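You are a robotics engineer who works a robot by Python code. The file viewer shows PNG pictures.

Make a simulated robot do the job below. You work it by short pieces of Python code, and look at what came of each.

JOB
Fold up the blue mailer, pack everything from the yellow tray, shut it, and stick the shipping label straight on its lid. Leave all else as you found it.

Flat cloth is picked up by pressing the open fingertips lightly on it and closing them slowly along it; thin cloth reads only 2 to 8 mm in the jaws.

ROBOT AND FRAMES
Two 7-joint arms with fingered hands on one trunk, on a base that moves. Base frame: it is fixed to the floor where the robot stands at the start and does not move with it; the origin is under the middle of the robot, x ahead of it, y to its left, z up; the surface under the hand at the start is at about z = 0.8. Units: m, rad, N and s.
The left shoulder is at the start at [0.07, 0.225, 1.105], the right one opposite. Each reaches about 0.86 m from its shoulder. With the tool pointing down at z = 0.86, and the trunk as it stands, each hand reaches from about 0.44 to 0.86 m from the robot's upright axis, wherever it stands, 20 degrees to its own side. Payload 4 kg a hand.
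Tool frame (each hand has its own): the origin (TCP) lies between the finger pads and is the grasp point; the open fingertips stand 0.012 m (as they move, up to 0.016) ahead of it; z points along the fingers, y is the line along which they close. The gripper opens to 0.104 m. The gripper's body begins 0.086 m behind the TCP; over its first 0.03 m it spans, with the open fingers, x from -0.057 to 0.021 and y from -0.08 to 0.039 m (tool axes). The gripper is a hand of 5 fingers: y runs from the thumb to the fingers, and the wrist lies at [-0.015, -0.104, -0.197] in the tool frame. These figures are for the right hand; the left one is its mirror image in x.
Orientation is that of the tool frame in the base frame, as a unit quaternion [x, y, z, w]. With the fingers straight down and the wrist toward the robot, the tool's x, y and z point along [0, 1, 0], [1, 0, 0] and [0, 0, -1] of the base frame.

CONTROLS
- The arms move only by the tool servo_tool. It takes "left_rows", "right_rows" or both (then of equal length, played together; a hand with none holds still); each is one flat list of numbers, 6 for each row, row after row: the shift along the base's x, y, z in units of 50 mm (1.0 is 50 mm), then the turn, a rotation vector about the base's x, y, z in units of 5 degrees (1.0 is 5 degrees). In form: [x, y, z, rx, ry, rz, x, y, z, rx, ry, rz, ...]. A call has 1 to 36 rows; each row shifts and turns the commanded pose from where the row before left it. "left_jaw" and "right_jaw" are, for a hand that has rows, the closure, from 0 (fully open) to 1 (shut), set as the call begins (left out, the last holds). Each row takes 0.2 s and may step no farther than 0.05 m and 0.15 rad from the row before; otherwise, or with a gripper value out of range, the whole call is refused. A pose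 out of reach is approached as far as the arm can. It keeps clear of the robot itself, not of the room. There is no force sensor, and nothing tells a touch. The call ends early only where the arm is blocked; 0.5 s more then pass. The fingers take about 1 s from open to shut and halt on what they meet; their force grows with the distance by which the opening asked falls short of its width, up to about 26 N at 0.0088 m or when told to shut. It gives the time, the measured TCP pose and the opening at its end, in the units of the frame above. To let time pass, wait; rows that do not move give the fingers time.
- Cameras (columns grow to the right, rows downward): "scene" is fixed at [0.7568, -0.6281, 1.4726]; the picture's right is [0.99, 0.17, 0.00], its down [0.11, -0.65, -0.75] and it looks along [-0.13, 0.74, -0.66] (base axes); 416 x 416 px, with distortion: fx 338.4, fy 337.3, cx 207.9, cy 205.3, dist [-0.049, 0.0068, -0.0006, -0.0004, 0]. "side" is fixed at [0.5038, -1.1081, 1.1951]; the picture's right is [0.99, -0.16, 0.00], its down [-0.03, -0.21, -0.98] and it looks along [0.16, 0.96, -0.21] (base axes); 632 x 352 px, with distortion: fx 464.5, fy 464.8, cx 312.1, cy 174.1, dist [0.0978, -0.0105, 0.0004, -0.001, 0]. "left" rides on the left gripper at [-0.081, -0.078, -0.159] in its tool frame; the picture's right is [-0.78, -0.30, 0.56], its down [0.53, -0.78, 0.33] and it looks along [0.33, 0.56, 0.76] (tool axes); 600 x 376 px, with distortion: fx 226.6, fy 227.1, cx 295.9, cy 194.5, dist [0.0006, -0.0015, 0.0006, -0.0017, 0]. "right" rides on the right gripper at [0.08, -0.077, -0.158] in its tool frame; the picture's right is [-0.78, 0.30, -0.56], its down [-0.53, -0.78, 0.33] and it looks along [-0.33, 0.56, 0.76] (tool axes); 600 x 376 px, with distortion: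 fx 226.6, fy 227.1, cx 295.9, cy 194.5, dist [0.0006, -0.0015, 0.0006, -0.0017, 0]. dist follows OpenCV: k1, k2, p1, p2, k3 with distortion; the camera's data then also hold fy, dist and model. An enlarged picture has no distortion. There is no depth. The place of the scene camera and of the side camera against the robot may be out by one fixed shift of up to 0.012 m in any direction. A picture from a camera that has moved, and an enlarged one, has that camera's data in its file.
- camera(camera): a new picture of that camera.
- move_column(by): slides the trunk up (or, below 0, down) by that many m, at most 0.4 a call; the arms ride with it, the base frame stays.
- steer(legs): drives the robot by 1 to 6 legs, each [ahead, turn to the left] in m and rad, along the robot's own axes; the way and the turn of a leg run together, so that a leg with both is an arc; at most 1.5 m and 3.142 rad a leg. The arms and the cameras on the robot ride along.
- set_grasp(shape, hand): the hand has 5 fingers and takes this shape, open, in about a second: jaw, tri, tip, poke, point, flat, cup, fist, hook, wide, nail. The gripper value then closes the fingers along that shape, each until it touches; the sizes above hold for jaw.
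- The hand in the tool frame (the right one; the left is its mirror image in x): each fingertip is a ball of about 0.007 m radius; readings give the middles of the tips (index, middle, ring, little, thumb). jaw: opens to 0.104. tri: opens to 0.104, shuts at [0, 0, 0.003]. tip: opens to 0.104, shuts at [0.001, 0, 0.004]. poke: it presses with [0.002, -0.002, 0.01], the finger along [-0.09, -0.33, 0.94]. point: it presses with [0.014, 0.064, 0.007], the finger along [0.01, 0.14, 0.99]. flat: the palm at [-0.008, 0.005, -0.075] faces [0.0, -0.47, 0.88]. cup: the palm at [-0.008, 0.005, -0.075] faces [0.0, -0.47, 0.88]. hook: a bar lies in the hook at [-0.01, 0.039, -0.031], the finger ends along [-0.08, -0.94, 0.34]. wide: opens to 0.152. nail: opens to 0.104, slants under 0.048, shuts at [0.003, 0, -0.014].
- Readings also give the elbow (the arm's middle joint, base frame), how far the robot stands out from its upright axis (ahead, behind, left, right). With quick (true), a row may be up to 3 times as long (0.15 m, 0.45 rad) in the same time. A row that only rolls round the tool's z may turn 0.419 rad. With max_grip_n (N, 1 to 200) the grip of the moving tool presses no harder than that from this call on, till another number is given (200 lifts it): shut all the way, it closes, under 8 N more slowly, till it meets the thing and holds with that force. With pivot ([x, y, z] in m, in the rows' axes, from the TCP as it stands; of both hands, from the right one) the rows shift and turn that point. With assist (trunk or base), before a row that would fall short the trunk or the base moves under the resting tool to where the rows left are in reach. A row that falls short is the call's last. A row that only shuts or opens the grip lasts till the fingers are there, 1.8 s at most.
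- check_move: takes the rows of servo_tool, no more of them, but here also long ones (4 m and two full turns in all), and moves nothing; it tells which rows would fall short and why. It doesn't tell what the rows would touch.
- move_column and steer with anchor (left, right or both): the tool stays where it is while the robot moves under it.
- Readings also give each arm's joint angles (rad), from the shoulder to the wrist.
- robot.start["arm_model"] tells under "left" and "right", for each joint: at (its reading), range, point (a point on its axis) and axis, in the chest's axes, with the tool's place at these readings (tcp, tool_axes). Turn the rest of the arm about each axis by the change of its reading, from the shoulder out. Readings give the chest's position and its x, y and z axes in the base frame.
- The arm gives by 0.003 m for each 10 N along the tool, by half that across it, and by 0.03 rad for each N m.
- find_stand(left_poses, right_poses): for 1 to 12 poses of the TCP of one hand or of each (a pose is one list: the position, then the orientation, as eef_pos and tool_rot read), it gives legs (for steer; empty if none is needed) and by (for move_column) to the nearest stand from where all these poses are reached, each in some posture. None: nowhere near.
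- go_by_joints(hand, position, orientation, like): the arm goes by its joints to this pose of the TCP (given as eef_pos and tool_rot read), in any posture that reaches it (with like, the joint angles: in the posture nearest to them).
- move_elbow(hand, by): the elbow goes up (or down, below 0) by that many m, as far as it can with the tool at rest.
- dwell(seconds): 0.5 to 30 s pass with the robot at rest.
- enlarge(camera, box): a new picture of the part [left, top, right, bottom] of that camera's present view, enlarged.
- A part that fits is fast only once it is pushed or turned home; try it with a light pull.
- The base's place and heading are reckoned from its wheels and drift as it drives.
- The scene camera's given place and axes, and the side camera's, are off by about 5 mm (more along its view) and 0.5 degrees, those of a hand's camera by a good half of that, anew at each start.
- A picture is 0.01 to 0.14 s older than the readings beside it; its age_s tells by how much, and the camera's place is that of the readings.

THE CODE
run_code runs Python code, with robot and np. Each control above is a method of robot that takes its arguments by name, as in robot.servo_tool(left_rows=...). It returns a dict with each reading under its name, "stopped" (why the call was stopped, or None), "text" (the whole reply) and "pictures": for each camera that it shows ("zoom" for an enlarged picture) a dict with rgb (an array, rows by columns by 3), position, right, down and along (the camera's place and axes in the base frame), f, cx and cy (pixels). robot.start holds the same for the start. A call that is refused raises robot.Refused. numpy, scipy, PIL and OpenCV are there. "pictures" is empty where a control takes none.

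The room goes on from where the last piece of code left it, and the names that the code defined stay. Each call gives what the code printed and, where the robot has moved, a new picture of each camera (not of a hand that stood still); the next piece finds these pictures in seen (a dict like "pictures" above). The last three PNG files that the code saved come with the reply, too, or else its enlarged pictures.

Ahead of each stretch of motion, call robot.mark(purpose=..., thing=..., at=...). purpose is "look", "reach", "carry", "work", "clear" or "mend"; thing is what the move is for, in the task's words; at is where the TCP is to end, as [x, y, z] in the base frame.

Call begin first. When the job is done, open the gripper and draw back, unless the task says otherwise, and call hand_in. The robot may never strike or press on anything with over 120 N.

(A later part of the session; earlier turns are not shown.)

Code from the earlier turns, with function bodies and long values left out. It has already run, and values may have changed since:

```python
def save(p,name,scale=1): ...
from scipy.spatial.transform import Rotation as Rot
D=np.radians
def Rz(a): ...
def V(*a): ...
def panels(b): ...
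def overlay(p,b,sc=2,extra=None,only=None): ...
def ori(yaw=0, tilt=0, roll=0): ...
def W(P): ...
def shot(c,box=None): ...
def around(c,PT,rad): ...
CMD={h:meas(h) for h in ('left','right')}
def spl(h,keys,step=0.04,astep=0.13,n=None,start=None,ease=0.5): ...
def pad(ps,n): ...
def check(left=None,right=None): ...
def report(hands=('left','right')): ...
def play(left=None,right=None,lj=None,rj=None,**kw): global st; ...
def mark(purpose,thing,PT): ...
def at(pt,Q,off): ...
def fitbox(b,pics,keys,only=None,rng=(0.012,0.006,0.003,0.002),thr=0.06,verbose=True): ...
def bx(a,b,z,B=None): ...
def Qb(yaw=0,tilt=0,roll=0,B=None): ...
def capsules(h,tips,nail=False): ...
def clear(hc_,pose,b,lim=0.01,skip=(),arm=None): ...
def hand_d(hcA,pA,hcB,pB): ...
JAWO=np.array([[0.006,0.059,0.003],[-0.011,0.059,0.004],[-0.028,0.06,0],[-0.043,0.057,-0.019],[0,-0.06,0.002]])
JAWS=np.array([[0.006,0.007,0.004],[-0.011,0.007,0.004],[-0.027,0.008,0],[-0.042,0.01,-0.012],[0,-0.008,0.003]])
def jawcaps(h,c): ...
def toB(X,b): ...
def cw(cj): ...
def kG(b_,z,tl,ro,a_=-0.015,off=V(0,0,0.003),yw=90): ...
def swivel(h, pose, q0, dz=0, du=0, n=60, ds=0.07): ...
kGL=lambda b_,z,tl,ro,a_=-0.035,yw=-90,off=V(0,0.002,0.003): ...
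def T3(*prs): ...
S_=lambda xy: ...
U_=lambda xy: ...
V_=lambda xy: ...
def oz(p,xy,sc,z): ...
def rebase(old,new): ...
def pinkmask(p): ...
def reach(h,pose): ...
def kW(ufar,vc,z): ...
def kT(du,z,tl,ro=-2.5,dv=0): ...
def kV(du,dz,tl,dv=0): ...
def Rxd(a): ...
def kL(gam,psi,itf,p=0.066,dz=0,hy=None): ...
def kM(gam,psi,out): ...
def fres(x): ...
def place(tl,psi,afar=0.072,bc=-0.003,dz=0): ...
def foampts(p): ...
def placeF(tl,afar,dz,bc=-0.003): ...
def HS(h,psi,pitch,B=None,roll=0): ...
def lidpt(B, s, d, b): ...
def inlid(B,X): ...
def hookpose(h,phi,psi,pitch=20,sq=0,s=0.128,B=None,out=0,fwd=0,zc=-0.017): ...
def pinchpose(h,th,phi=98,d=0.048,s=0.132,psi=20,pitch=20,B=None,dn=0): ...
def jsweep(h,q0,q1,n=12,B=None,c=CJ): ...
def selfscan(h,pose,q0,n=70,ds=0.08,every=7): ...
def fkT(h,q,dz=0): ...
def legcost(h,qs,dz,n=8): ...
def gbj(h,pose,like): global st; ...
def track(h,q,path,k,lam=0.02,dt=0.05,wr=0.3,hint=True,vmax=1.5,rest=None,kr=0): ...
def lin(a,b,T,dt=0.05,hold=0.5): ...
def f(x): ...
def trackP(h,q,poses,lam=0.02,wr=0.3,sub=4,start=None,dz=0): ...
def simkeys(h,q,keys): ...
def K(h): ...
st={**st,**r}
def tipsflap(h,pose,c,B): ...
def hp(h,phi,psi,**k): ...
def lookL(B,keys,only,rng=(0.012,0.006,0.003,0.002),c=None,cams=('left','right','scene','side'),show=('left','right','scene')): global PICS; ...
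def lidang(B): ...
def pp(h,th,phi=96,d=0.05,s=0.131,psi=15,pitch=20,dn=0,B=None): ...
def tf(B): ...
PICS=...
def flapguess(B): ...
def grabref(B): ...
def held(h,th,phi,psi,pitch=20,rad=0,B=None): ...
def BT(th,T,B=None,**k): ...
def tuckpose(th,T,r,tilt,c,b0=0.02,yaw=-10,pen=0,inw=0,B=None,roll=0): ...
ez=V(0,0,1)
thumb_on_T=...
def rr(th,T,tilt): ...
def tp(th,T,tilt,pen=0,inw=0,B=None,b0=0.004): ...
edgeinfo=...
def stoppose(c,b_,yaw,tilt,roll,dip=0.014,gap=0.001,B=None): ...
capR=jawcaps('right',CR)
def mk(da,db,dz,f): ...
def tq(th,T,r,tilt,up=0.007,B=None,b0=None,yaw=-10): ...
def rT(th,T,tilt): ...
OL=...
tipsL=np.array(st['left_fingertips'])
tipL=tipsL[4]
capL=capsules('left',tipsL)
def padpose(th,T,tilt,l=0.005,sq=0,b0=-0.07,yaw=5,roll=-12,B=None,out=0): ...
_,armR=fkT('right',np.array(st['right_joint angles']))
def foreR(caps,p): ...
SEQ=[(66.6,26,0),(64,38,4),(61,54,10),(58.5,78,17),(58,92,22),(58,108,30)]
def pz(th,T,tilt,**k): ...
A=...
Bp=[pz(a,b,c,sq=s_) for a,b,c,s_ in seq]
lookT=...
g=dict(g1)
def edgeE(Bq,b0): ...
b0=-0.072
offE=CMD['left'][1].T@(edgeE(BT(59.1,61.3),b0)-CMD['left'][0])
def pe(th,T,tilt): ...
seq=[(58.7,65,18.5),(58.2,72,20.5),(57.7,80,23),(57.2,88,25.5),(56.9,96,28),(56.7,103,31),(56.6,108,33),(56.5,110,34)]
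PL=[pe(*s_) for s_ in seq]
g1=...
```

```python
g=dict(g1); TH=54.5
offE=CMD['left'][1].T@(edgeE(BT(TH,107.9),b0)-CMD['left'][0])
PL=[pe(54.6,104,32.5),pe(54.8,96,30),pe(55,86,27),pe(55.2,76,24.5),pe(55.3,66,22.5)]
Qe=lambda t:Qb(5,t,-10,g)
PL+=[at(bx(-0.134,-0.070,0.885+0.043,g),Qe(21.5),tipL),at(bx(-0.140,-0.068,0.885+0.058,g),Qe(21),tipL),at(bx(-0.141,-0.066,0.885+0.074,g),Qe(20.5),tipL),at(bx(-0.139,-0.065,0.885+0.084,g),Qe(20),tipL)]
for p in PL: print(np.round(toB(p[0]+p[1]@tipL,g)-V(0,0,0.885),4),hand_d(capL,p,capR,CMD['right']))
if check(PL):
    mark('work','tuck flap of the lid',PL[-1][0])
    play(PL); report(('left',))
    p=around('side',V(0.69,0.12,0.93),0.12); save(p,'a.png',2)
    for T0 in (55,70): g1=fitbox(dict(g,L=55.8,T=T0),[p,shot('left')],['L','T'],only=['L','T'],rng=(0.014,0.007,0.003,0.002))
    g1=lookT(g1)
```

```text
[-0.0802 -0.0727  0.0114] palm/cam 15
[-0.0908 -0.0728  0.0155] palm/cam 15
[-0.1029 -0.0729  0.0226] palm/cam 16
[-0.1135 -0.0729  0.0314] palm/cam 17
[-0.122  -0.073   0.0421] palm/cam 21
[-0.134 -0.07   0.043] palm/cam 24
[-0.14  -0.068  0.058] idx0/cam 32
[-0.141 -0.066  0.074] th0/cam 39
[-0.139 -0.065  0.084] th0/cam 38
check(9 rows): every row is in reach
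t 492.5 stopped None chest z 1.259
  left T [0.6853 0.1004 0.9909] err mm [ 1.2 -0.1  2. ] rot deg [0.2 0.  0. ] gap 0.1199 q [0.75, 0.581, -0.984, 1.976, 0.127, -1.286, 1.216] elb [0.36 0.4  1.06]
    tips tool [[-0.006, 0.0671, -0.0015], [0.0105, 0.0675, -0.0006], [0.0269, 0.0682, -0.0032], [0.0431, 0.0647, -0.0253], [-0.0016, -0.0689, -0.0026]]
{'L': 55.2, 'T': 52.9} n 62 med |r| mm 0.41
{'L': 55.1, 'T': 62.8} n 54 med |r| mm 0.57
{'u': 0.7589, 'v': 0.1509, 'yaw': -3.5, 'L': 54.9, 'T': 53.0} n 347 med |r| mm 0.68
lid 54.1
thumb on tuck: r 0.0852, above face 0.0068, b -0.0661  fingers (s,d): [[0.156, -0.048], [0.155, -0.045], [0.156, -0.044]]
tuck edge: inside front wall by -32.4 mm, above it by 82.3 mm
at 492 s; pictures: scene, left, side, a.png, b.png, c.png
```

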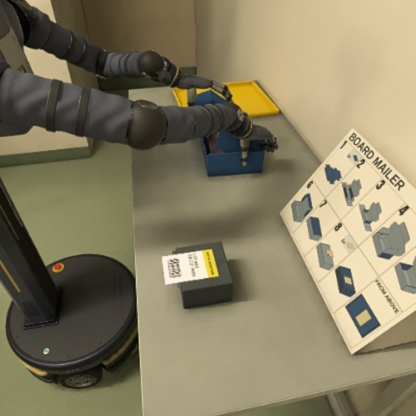

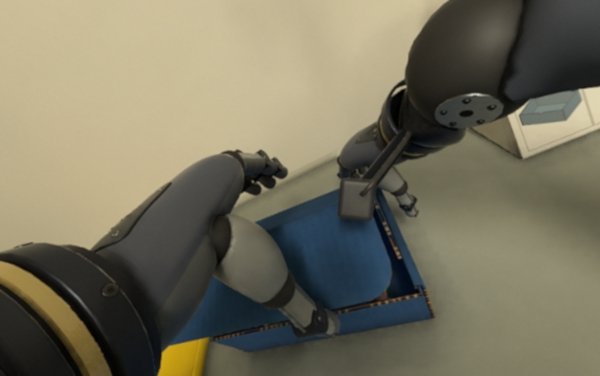

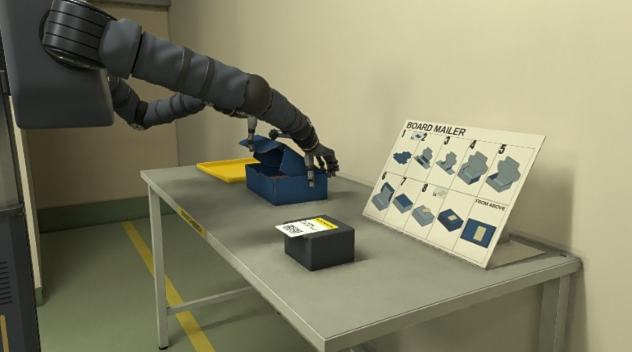

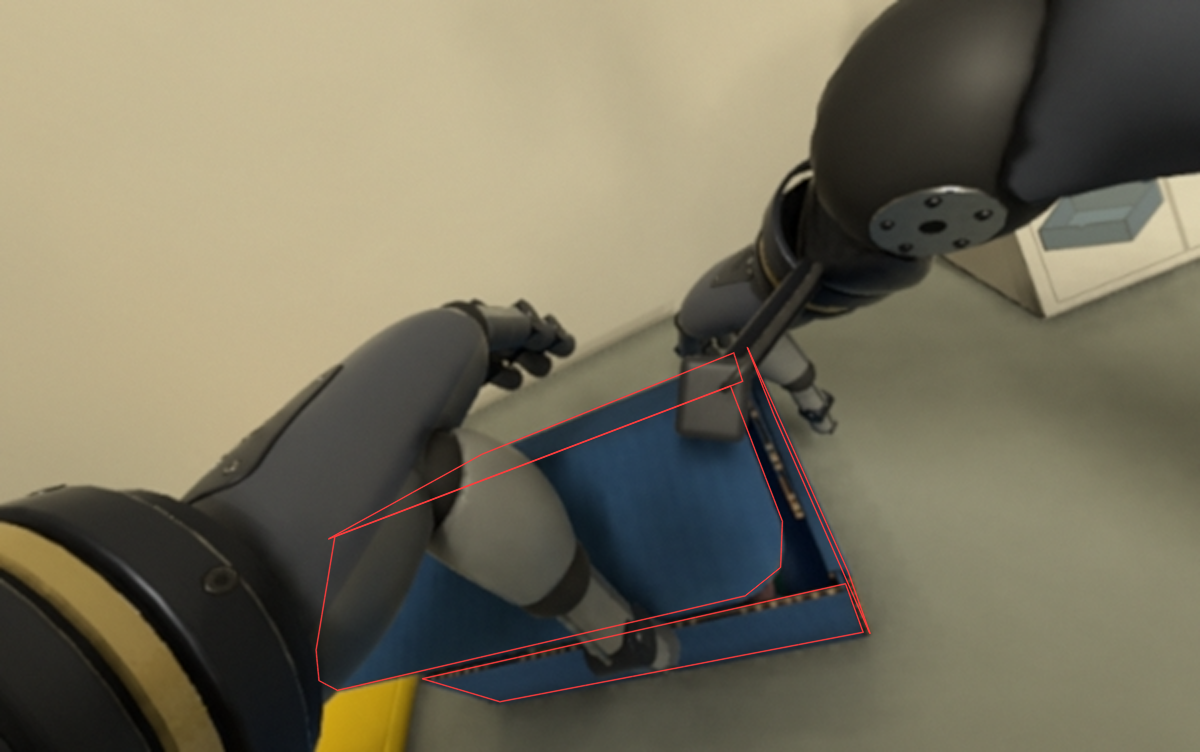

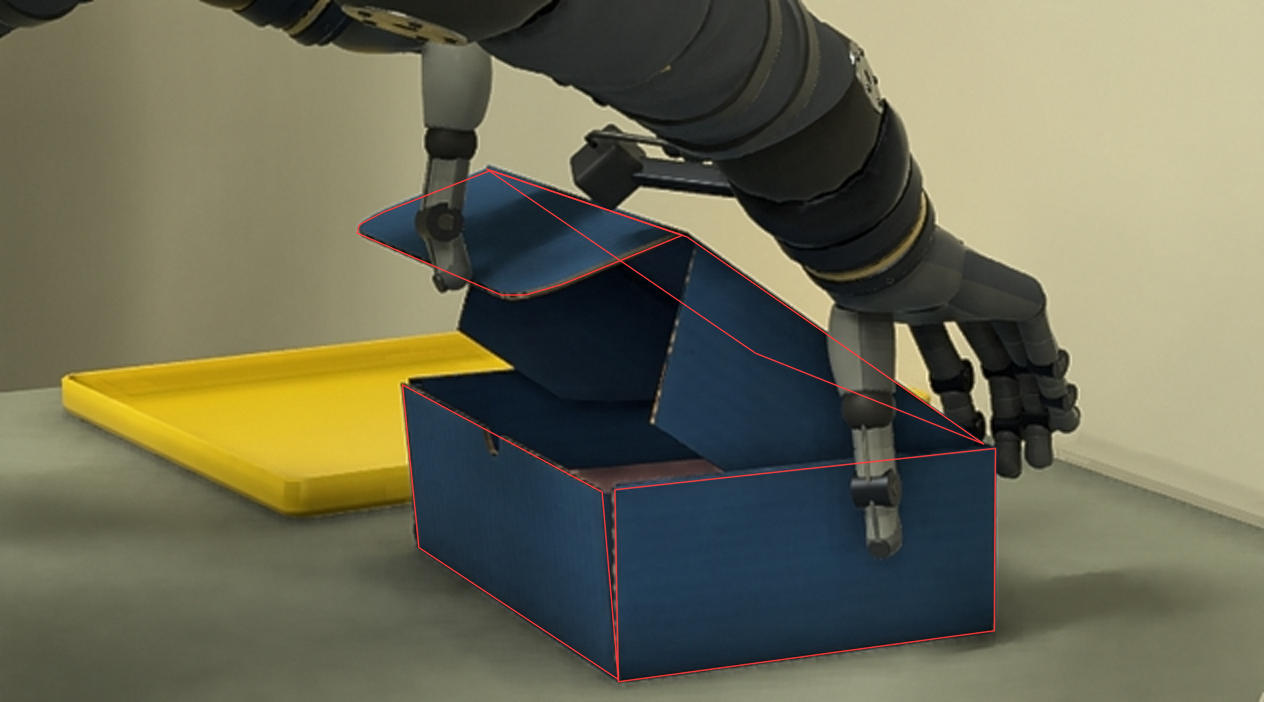

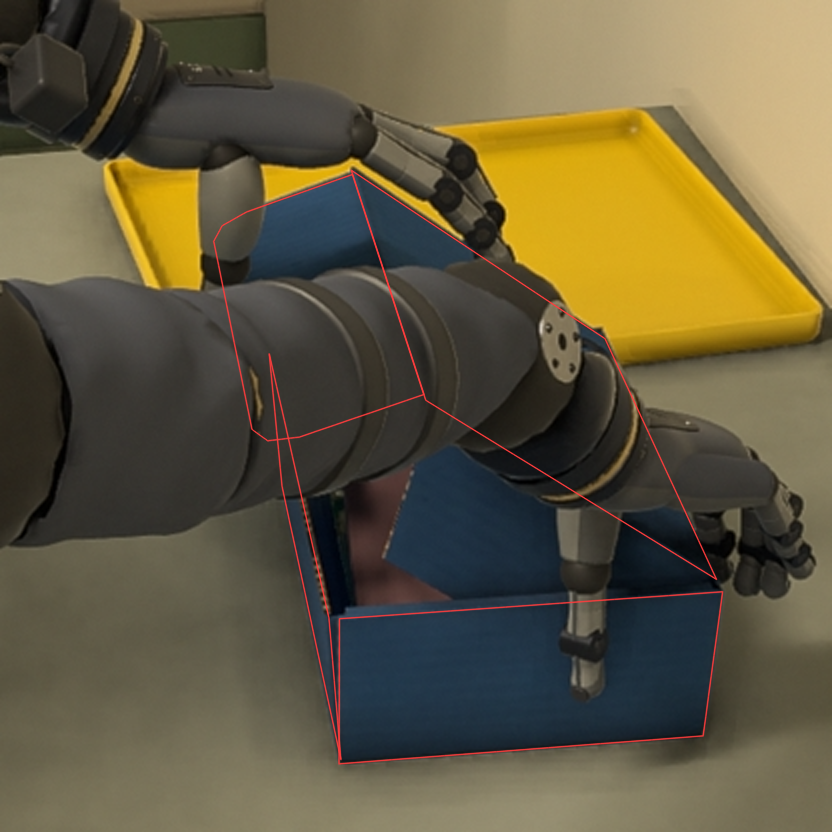

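```python
g=dict(g1); CT=0.35; capL=jawcaps('left',CT); tipL=(JAWO+(JAWS-JAWO)*CT)[4]*V(-1,1,1)
def tf2(th,T,r,tilt,up=0.007,du=0,b0=-0.06):
    B=dict(g,u=g['u']+du); return tuckpose(th,T,r,tilt,CT,b0=b0,yaw=4,pen=0.007-up,B=B,roll=-7)[0]
def rT(th,T,tilt): return 0.065-0.007*D(th+T-tilt-87)
A=[tf2(54.1,53,0.066,20,up=0.014,b0=-0.064),tf2(54.1,53,0.0655,20,up=0.013,b0=-0.061),tf2(54.1,53,0.065,20,up=0.009)]
seq=[(54.1,56,20,.0068,0),(54.1,62,21,.0062,0),(54.3,70,22.5,.0058,0),(54.7,78,24.5,.0054,.0005),(55.3,86,27,.005,.0015),(56.2,94,29.5,.005,.0025),(57.3,101,31.5,.005,.003),(58,104.5,32.5,.005,.003)]
Bp=[tf2(a,b,rT(a,b,c),c,up=u_,du=d_) for a,b,c,u_,d_ in seq]; PL=A+Bp
print(np.round((PL[0][0]-CMD['left'][0])*1000,1))
for p,s_ in zip(Bp,seq): print(np.round(toB(p[0]+p[1]@tipL,g)-V(0,0,.885),4),clear(capL,p,BT(s_[0],s_[1],dict(g,u=g['u']+s_[4])),0.012),hand_d(capL,p,capR,CMD['right']))
if check(PL):
    mark('work','tuck flap of the lid',PL[-1][0])
    play(PL,lj=cw(CT)); report()
    g1=lookT(dict(g,L=59,T=102,u=g['u']+0.003))
```

```text
[-9.5 -3.8 10.5]
[-0.1149 -0.06    0.0882] ['L/mid2 8', 'L/ring_f2 9', 'T/th2 -1', 'T/mid2 9'] th0/cam 36
[-0.1123 -0.06    0.0814] ['L/mid2 5', 'L/ring_f2 6', 'T/th2 -1', 'T/ring_f2 7'] th0/cam 34
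[-0.1081 -0.06    0.0725] ['L/mid2 2', 'L/ring_f2 3', 'T/th2 -2', 'T/lit2 8'] th0/cam 33
[-0.1025 -0.06    0.0639] ['L/mid2 0', 'L/ring_f2 1', 'T/th2 -2', 'T/lit2 7'] th0/cam 32
[-0.0956 -0.0599  0.0556] ['L/mid2 0', 'L/ring_f2 1', 'T/th2 -3', 'T/lit2 10'] palm/cam 28
[-0.0885 -0.0598  0.0477] ['L/mid2 1', 'L/ring_f2 2', 'T/th2 -3'] palm/cam 24
[-0.0822 -0.0598  0.0411] ['L/mid2 3', 'L/ring_f2 3', 'T/th2 -2'] palm/cam 22
[-0.0792 -0.0598  0.0377] ['L/mid2 4', 'L/ring_f2 4', 'T/th2 -3'] palm/cam 21
check(11 rows): every row is in reach
t 495.2 stopped None chest z 1.2594
  left T [0.7084 0.0989 0.9478] err mm [-1.7 -0.4  0.8] rot deg [-0.1  0.1 -0.2] gap 0.0553 q [0.644, 0.546, -1.056, 1.848, -0.262, -1.086, 1.347] elb [0.34 0.39 1.03]
    tips tool [[-0.006, 0.0322, 0.0046], [0.0108, 0.0332, 0.0035], [0.0286, 0.0376, 0.0004], [0.0424, 0.03, -0.0126], [-0.0003, -0.0395, 0.0033]]
  right T [0.8137 0.0192 0.8681] err mm [1.3 0.6 1.7] rot deg [ 0.7 -0.8 -0.1] gap 0.0887 q [1.234, 0.122, -1.653, 0.843, 0.981, -0.531, 0.452] elb [ 0.48 -0.24  1.15]
    tips tool [[0.0062, 0.0507, 0.0042], [-0.0106, 0.051, 0.0042], [-0.0271, 0.0519, -0.0003], [-0.0434, 0.0517, -0.0162], [-0.0001, -0.0519, 0.0028]]
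{'u': 0.7612, 'v': 0.1516, 'yaw': -3.7, 'L': 59.1, 'T': 107.1} n 334 med |r| mm 0.50
lid 58.3
thumb on tuck: r 0.0566, above face 0.0066, b -0.0614  fingers (s,d): [[0.134, -0.008], [0.134, -0.007], [0.135, -0.009]]
tuck edge: inside front wall by 14.0 mm, above it by 18.3 mm
at 495 s; pictures: scene, left, side, a.png, b.png, c.png
```

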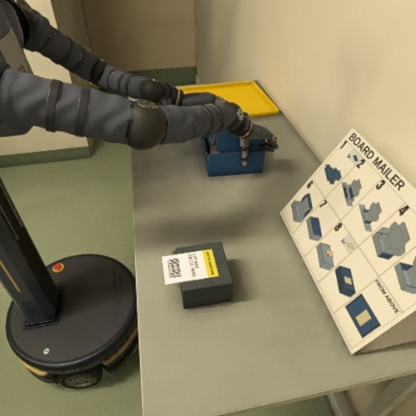

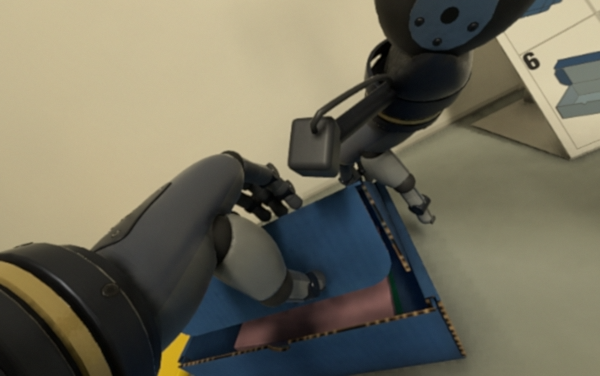

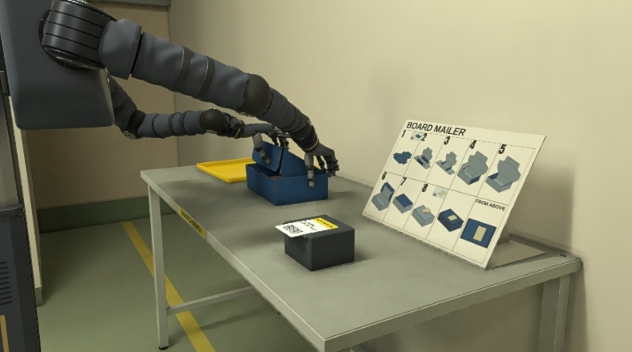

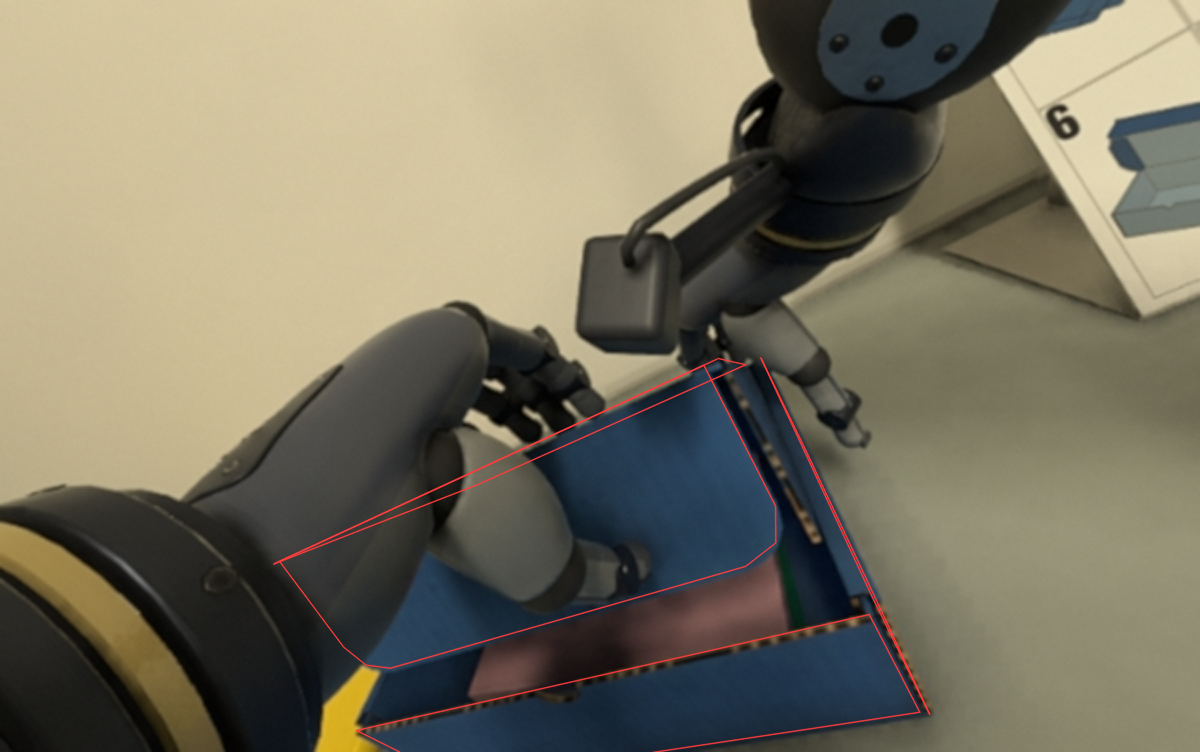

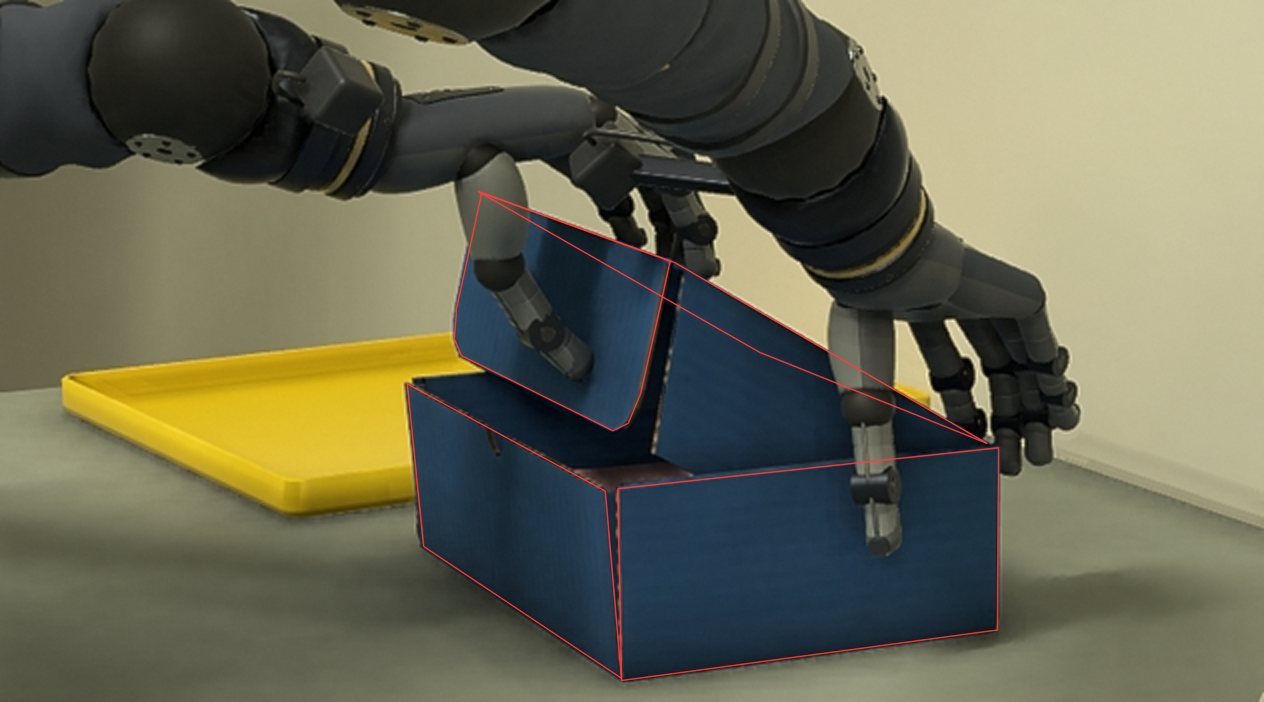

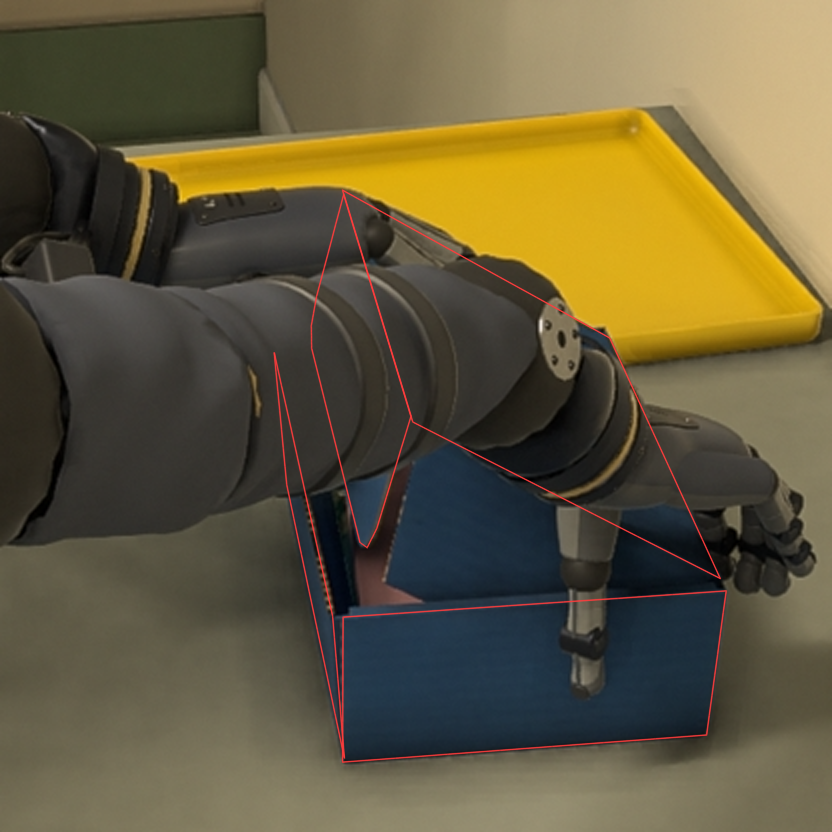

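```python
g=dict(g1); capL=capsules('left',st['left_fingertips']); tipsL=np.array(st['left_fingertips'])
HO=panels(g)['L'][0][0]; HA_=Rz(D(g['yaw']))@V(0,1,0)
def rotH(p,dth,shift=V(0,0,0)):
    R_=Rot.from_rotvec(-D(dth)*HA_).as_matrix(); return (HO+R_@(p[0]-HO)+shift,R_@p[1])
ea_=Rz(D(g['yaw']))@V(1,0,0); P0=CMD['left']
PL=[rotH(P0,d,-ea_*o_) for d,o_ in ((1,0),(2.8,0.0003),(5,0.0008),(7.2,0.0013),(9,0.0018),(9.8,0.002))]
for p,d in zip(PL,(1,2.8,5,7.2,9,9.8)):
    Bq=BT(58.3+d,106); print(np.round(toB(p[0]+p[1]@tipsL[4],g)-V(0,0,.885),4),clear(capL,p,Bq,0.008),hand_d(capL,p,capR,CMD['right']))
edgeinfo(Bq)
if check(PL):
    mark('work','lid, tuck flap into the front wall',PL[-1][0])
    play(PL); report()
    g1=lookT(dict(g,L=68.3,T=105),show=('left','side','scene'))
```

```text
[-0.0795 -0.061   0.0352] ['L/lit2 -2', 'L/mid2 -2', 'T/th2 -4'] palm/cam 21
[-0.0808 -0.061   0.0299] ['L/lit2 -2', 'L/mid2 -2', 'T/th2 -4'] palm/cam 20
[-0.0824 -0.061   0.0233] ['L/lit2 -3', 'L/mid2 -2', 'T/th2 -3'] idx0/cam 20
[-0.0836 -0.061   0.0167] ['L/lit2 -3', 'L/mid2 -2', 'T/th2 -3'] idx0/cam 20
[-0.0846 -0.061   0.0112] ['F/th2 7', 'L/lit2 -3', 'L/mid2 -2', 'T/th2 -2'] idx0/cam 21
[-0.0849 -0.061   0.0088] ['F/th2 5', 'L/lit2 -3', 'L/mid2 -2', 'T/th2 -2'] idx0/cam 22
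tuck edge: inside front wall by 12.0 mm, above it by -10.6 mm
check(6 rows): every row is in reach
t 496.9 stopped None chest z 1.2599
  left T [0.6982 0.1008 0.9243] err mm [-1.4  0.8  1.7] rot deg [-0.1  0.  -0.3] gap 0.0677 q [0.51, 0.546, -1.072, 1.803, -0.634, -0.974, 1.564] elb [0.31 0.38 1.01]
    tips tool [[-0.0059, 0.0414, 0.0044], [0.0107, 0.0406, 0.004], [0.0276, 0.0421, -0.0004], [0.0434, 0.0431, -0.013], [-0.0005, -0.042, 0.0039]]
  right T [0.8136 0.019  0.868 ] err mm [1.3 0.4 1.6] rot deg [ 0.5 -0.8 -0.3] gap 0.0887 q [1.232, 0.122, -1.653, 0.841, 0.981, -0.529, 0.45] elb [ 0.48 -0.24  1.15]
    tips tool [[0.0062, 0.0507, 0.0042], [-0.0106, 0.051, 0.0042], [-0.0271, 0.0519, -0.0003], [-0.0434, 0.0517, -0.0162], [-0.0001, -0.0519, 0.0028]]
{'u': 0.7611, 'v': 0.1508, 'yaw': -3.8, 'L': 69.9, 'T': 107.6} n 309 med |r| mm 0.58
lid 69.1
thumb on tuck: r 0.0547, above face 0.0098, b -0.0601  fingers (s,d): [[0.131, -0.019], [0.132, -0.016], [0.135, -0.017]]
tuck edge: inside front wall by 14.4 mm, above it by -13.8 mm
at 497 s; pictures: scene, left, side, a.png, b.png, c.png
```

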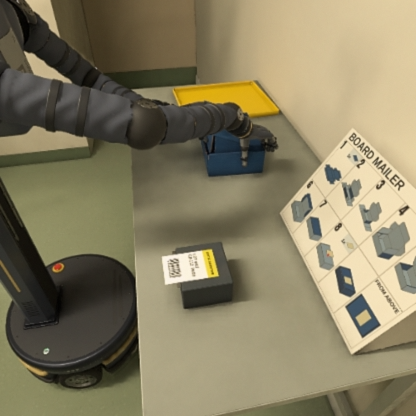

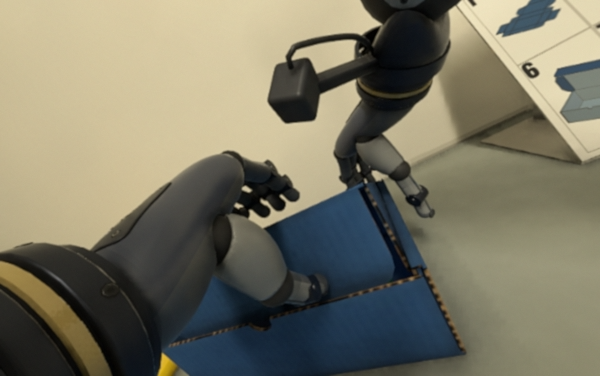

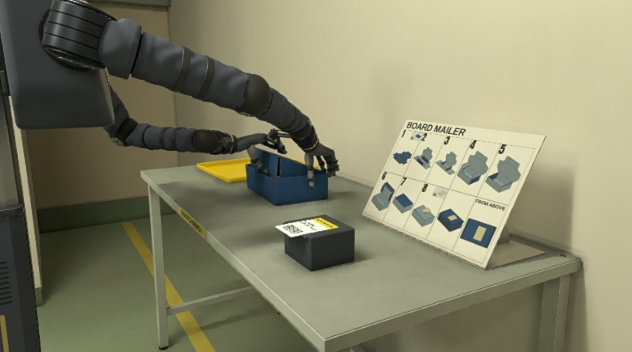

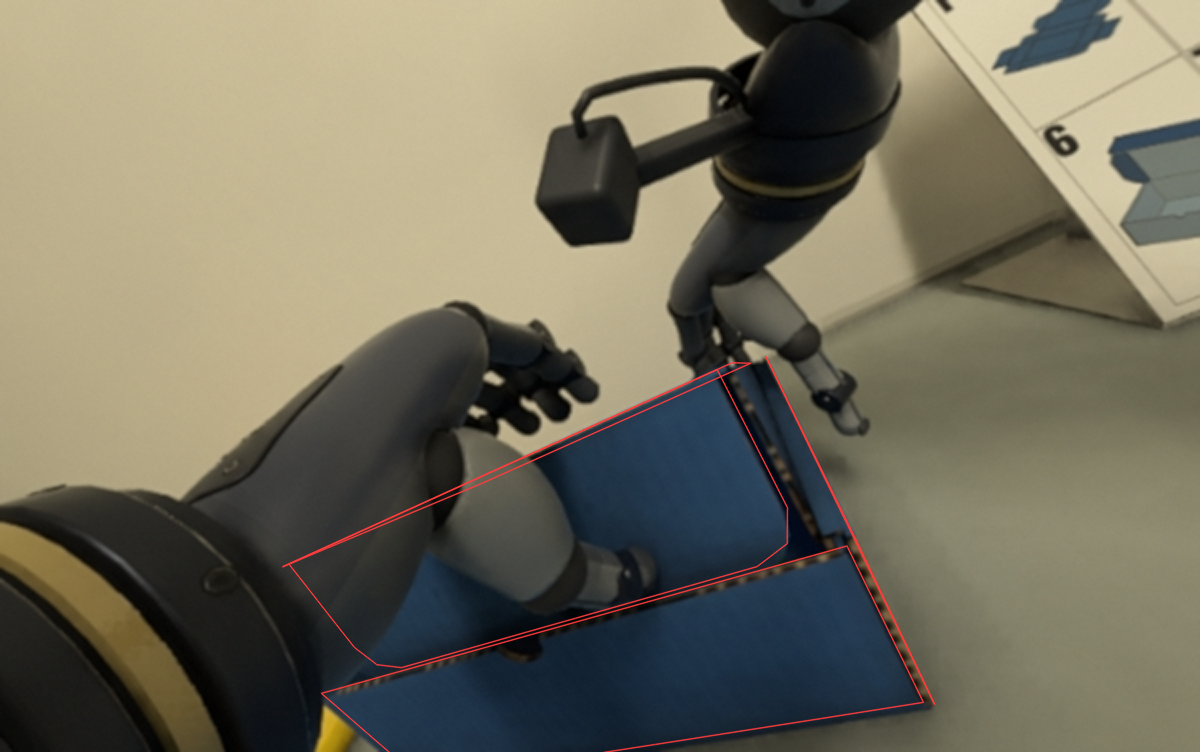

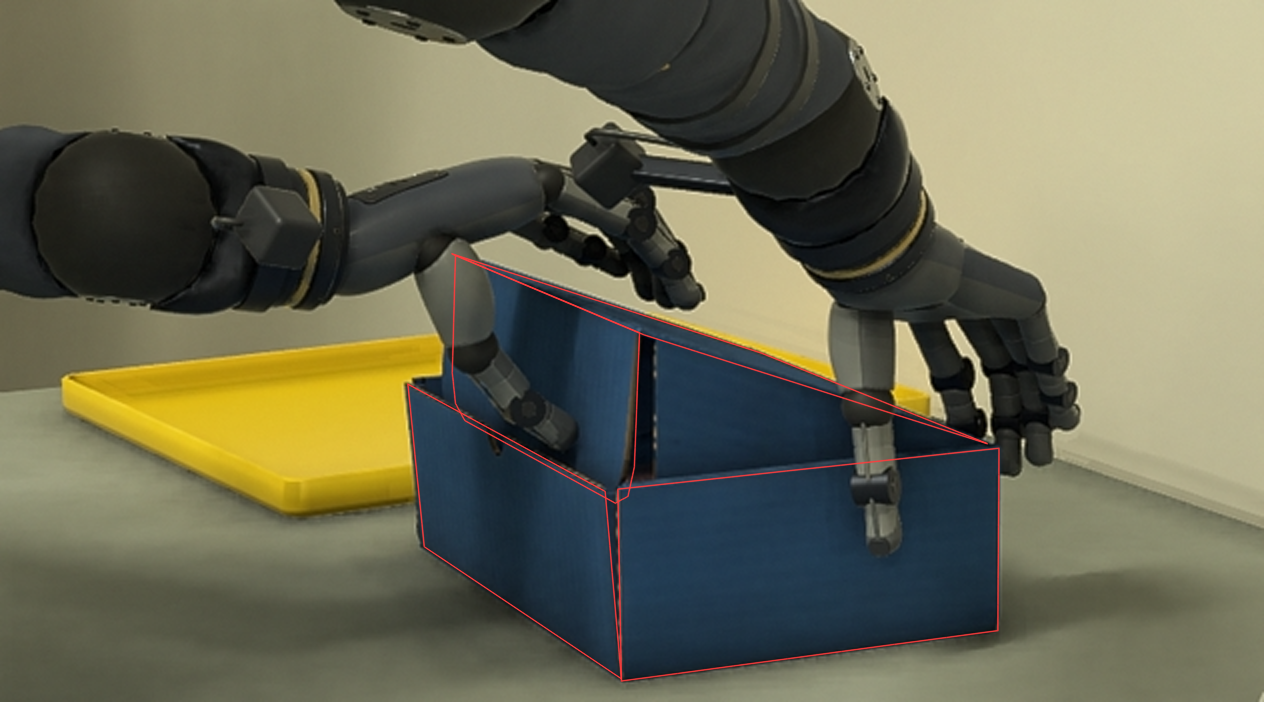

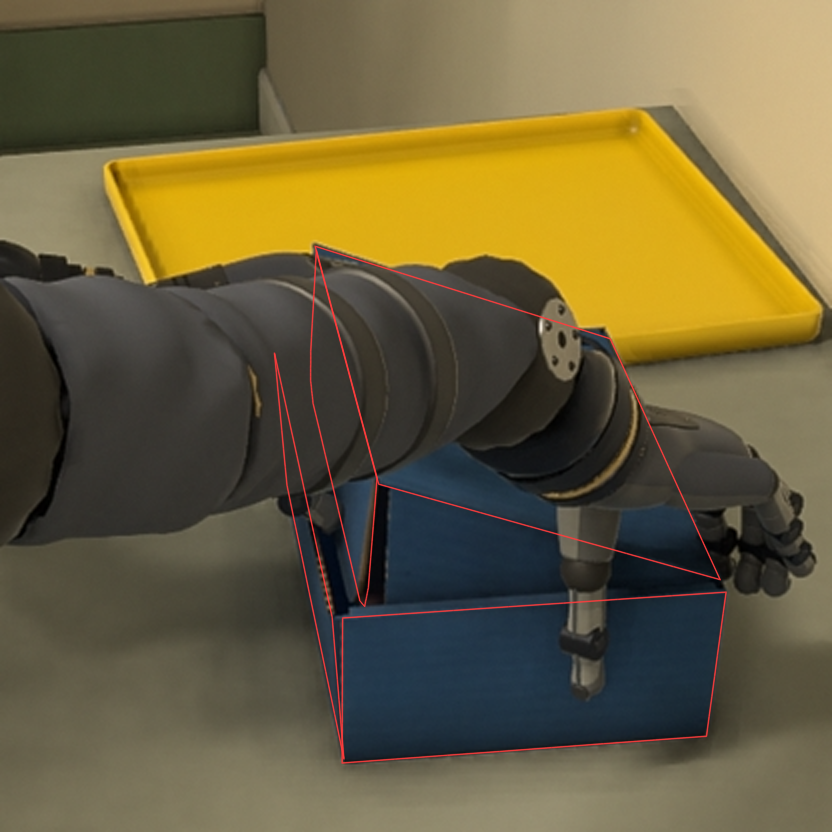

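```python
g=dict(g1); tipsL=np.array(st['left_fingertips']); capL=capsules('left',tipsL); fmid=tipsL[:3].mean(0)
def fp(th,tilt,s=0.135,d=-0.0085,b0=-0.045,roll=-4,yaw=3): return at(lidpt(BT(th,100),s,d,b0),Qb(yaw,tilt,roll,g),fmid)
print('now',np.round(inlid(g,CMD['left'][0]+CMD['left'][1]@fmid),4))
seqL=[(69.1,39,.133,-.0145,-7),(69.3,35.5,.134,-.0105,-6.5),(70,32,.135,-.008,-6),(72,28,.135,-.007,-5),(75.5,23.5,.135,-.0065,-4),(79.5,19.5,.135,-.006,-3),(83.5,16.5,.135,-.006,-2),(87,14,.135,-.006,-1),(89.5,12.5,.135,-.006,-0.5),(90.8,12,.135,-.0055,0),(91.2,12,.135,-.005,0)]
PL=[fp(a,b,s=c,d=d_,roll=r_) for a,b,c,d_,r_ in seqL]
for p,s_ in zip(PL,seqL): print(np.round(toB(p[0]+p[1]@tipsL[4],g)-V(0,0,.885),4),clear(capL,p,BT(s_[0],min(100,187-s_[0]-8)),0.006),hand_d(capL,p,capR,CMD['right']))
pLab=(V(0.44,-0.384,0.877),ori(0,65,0)); P0,Q0=CMD['right']; qR0=np.array(st['right_joint angles'])
for nm_,ks in (('a',[(P0+V(0.008,-0.012,0.012),Q0),(P0+V(-0.005,-0.05,0.035),ori(28,8,-3)),(V(0.70,-0.15,0.93),ori(5,14,0)),(V(0.54,-0.25,0.93),ori(-4,35,0)),(V(0.445,-0.33,0.90),ori(0,57,0)),pLab]),
               ('b',[(P0+V(0.008,-0.012,0.012),Q0),(P0+V(-0.005,-0.05,0.035),ori(28,8,-3)),(V(0.70,-0.15,0.92),ori(10,20,8)),(V(0.54,-0.25,0.91),ori(3,42,8)),(V(0.445,-0.33,0.89),ori(0,60,3)),pLab])):
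    PR=spl('right',ks,step=0.04,astep=0.13); o=trackP('right',qR0,PR); print(nm_,len(PR),'min|q6| %.2f'%min(abs(x[0][5]) for x in o))
    for p,oo in list(zip(PR,o))[1::2]: print('   ',np.round(p[0],3),np.round(oo[0],1),np.round(oo[1],2),clear(capR,p,BT(80,95),0.015,arm=(oo[1],oo[2])))
    check(PL,[CMD['right']]*2+PR)
```

```text
now [ 0.1312 -0.0161 -0.0389]
[-0.0917 -0.0661  0.0093] ['F/th2 2', 'L/mid2 5', 'L/ring_f2 6', 'T/th2 -1'] idx0/cam 15
[-0.0975 -0.0653  0.0094] ['F/th2 2', 'L/mid2 1', 'L/ring_f2 2', 'T/th2 5'] idx0/cam 15
[-0.1029 -0.0646  0.0099] ['F/th2 5', 'L/mid2 -2', 'L/ring_f2 -0'] idx0/cam 15
[-0.108  -0.0636  0.0093] ['L/mid2 -3', 'L/idx2 -1'] idx0/cam 15
[-0.1138 -0.0626  0.0066] ['L/mid2 -4', 'L/idx2 -2'] idx0/cam 15
[-0.1187 -0.0619  0.0021] ['L/mid2 -4', 'L/idx2 -3'] idx0/cam 18
[-0.1219 -0.0613 -0.0032] ['L/mid2 -4', 'L/idx2 -3'] idx0/cam 21
[-0.124  -0.0609 -0.0081] ['L/mid2 -4', 'L/idx2 -4'] palm/cam 24
[-0.125  -0.0607 -0.012 ] ['L/idx2 -4', 'L/mid2 -4'] palm/cam 27
[-0.1253 -0.0605 -0.0149] ['L/idx2 -5', 'L/mid2 -4'] palm/cam 28
[-0.1253 -0.0605 -0.0164] ['L/idx2 -5', 'L/mid2 -5'] palm/cam 29
a 17 min|q6| 0.56
    [ 0.81  -0.027  0.899] [ 1.3  0.3 -1.6  1.   0.9 -0.6  0.6] [ 0.48 -0.3   1.17] ['B/idx2 15', 'SR/idx2 13']
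    [ 0.774 -0.08   0.918] [ 1.2  0.5 -1.6  1.4  0.6 -0.8  0.9] [ 0.45 -0.37  1.16] []
    [ 0.719 -0.134  0.929] [ 1.2  0.7 -1.5  1.7  0.4 -1.   1.2] [ 0.41 -0.43  1.16] []
    [ 0.657 -0.18   0.93 ] [ 1.   0.9 -1.5  2.   0.1 -1.1  1.5] [ 0.36 -0.47  1.15] []
    [ 0.586 -0.22   0.93 ] [ 0.8  1.1 -1.6  2.3 -0.3 -1.2  1.7] [ 0.3  -0.51  1.15] []
    [ 0.521 -0.263  0.929] [ 0.6  1.3 -1.7  2.3 -0.8 -1.3  2. ] [ 0.24 -0.53  1.16] []
    [ 0.458 -0.306  0.911] [ 0.4  1.3 -1.8  2.2 -1.3 -1.5  2.3] [ 0.21 -0.54  1.17] []
    [ 0.441 -0.356  0.889] [ 0.3  1.3 -1.8  1.9 -1.5 -1.7  2.5] [ 0.2  -0.54  1.15] []
check(19 rows): every row is in reach
b 17 min|q6| 0.56
    [ 0.81  -0.026  0.9  ] [ 1.3  0.3 -1.6  1.   0.9 -0.6  0.6] [ 0.48 -0.29  1.17] ['B/idx2 14', 'SR/idx2 13']
    [ 0.775 -0.079  0.912] [ 1.2  0.5 -1.5  1.4  0.6 -0.7  0.9] [ 0.44 -0.37  1.15] []
    [ 0.719 -0.133  0.919] [ 1.   0.8 -1.4  1.7  0.3 -0.8  1.3] [ 0.38 -0.44  1.13] []
    [ 0.658 -0.18   0.919] [ 0.8  1.  -1.3  2.  -0.1 -0.8  1.6] [ 0.31 -0.49  1.12] []
    [ 0.589 -0.219  0.915] [ 0.5  1.1 -1.3  2.2 -0.6 -0.9  1.9] [ 0.25 -0.52  1.12] []
    [ 0.524 -0.261  0.908] [ 0.2  1.2 -1.3  2.2 -1.1 -1.1  2.2] [ 0.21 -0.53  1.14] []
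    [ 0.46  -0.304  0.897] [ 0.1  1.3 -1.4  2.1 -1.5 -1.4  2.4] [ 0.18 -0.54  1.14] []
    [ 0.441 -0.355  0.884] [ 0.   1.3 -1.4  1.9 -1.6 -1.6  2.5] [ 0.18 -0.54  1.14] []
check(19 rows): every row is in reach
at 497 s; pictures: scene, side
```

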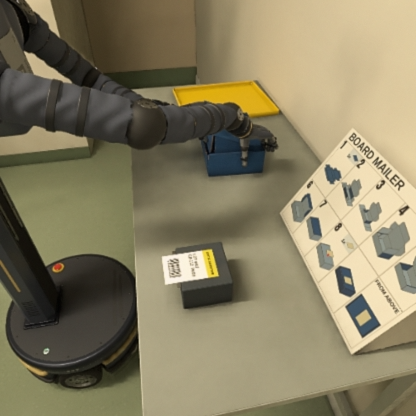

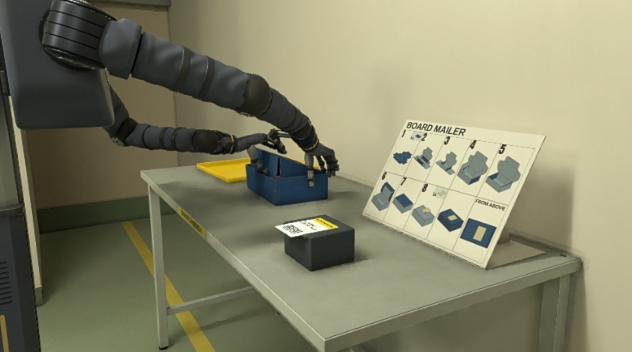

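```python
def fp(th,tilt,s=0.135,d=-0.0085,b0=-0.039,roll=-4,yaw=3): return at(lidpt(BT(th,100),s,d,b0),Qb(yaw,tilt,roll,g),fmid)
PL=[fp(a,b,s=c,d=d_,roll=r_) for a,b,c,d_,r_ in seqL]
pLab=(V(0.445,-0.384,0.878),ori(0,65,0))
ks=[(P0+V(0.008,-0.012,0.012),Q0),(P0+V(-0.005,-0.05,0.035),ori(28,8,-3)),(V(0.70,-0.15,0.92),ori(10,20,8)),(V(0.54,-0.25,0.91),ori(3,42,8)),(V(0.452,-0.325,0.89),ori(0,60,3)),pLab]
PR=[CMD['right']]*3+spl('right',ks,step=0.035,astep=0.13)
print([c for c in (clear(capR,p,BT(80,95),0.012,skip=('B','L','SR','dR','bR')) for p in PR) if c],[hand_d(capL,a,capR,b) for a,b in zip(pad(PL,len(PR)),PR)][:7])
if check(PL,PR):
    mark('work','lid of the mailer',PL[-1][0])
    play(PL,PR); report()
    OL=['L','SR','F']
    g1=lookT(dict(g,L=91,T=90),keys=('u','v','yaw','L','F'),show=('left','side','scene'))
```

```text
[] ['idx0/cam 21', 'idx0/cam 21', 'idx0/cam 21', 'idx0/cam 40', 'idx0/cam 63', 'cam/cam 84', 'cam/cam 72']
check(23 rows): every row is in reach
t 502.0 stopped None chest z 1.2586
  left T [0.6706 0.1049 0.8844] err mm [-2.1  0.3  3.2] rot deg [ 0.2 -0.7  0.2] gap 0.0678 q [0.702, 0.536, -1.11, 1.792, 0.091, -1.227, 1.129] elb [0.36 0.38 1.04]
    tips tool [[-0.0059, 0.0414, 0.0044], [0.0107, 0.0406, 0.004], [0.0276, 0.0421, -0.0004], [0.0434, 0.0431, -0.013], [-0.0005, -0.0407, 0.0028]]
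  right T [ 0.4437 -0.381   0.8792] err mm [-1.3  3.   1.2] rot deg [ 0.3 -0.6  0.1] gap 0.0887 q [-0.042, 1.26, -1.36, 1.782, -1.646, -1.597, 2.628] elb [ 0.17 -0.53  1.14]
    tips tool [[0.0062, 0.0507, 0.0042], [-0.0106, 0.051, 0.0042], [-0.0271, 0.0519, -0.0003], [-0.0434, 0.0517, -0.0162], [-0.0001, -0.0519, 0.0028]]
{'u': 0.761, 'v': 0.1518, 'yaw': -3.9, 'L': 93.1, 'F': 85.3} n 281 med |r| mm 0.46
lid 92.3
thumb on tuck: r 0.0035, above face 0.0401, b -0.0556  fingers (s,d): [[0.135, -0.01], [0.137, -0.01], [0.137, -0.015]]
tuck edge: inside front wall by 11.6 mm, above it by -83.4 mm
at 502 s; pictures: scene, right, left, side, a.png, b.png, c.png
```

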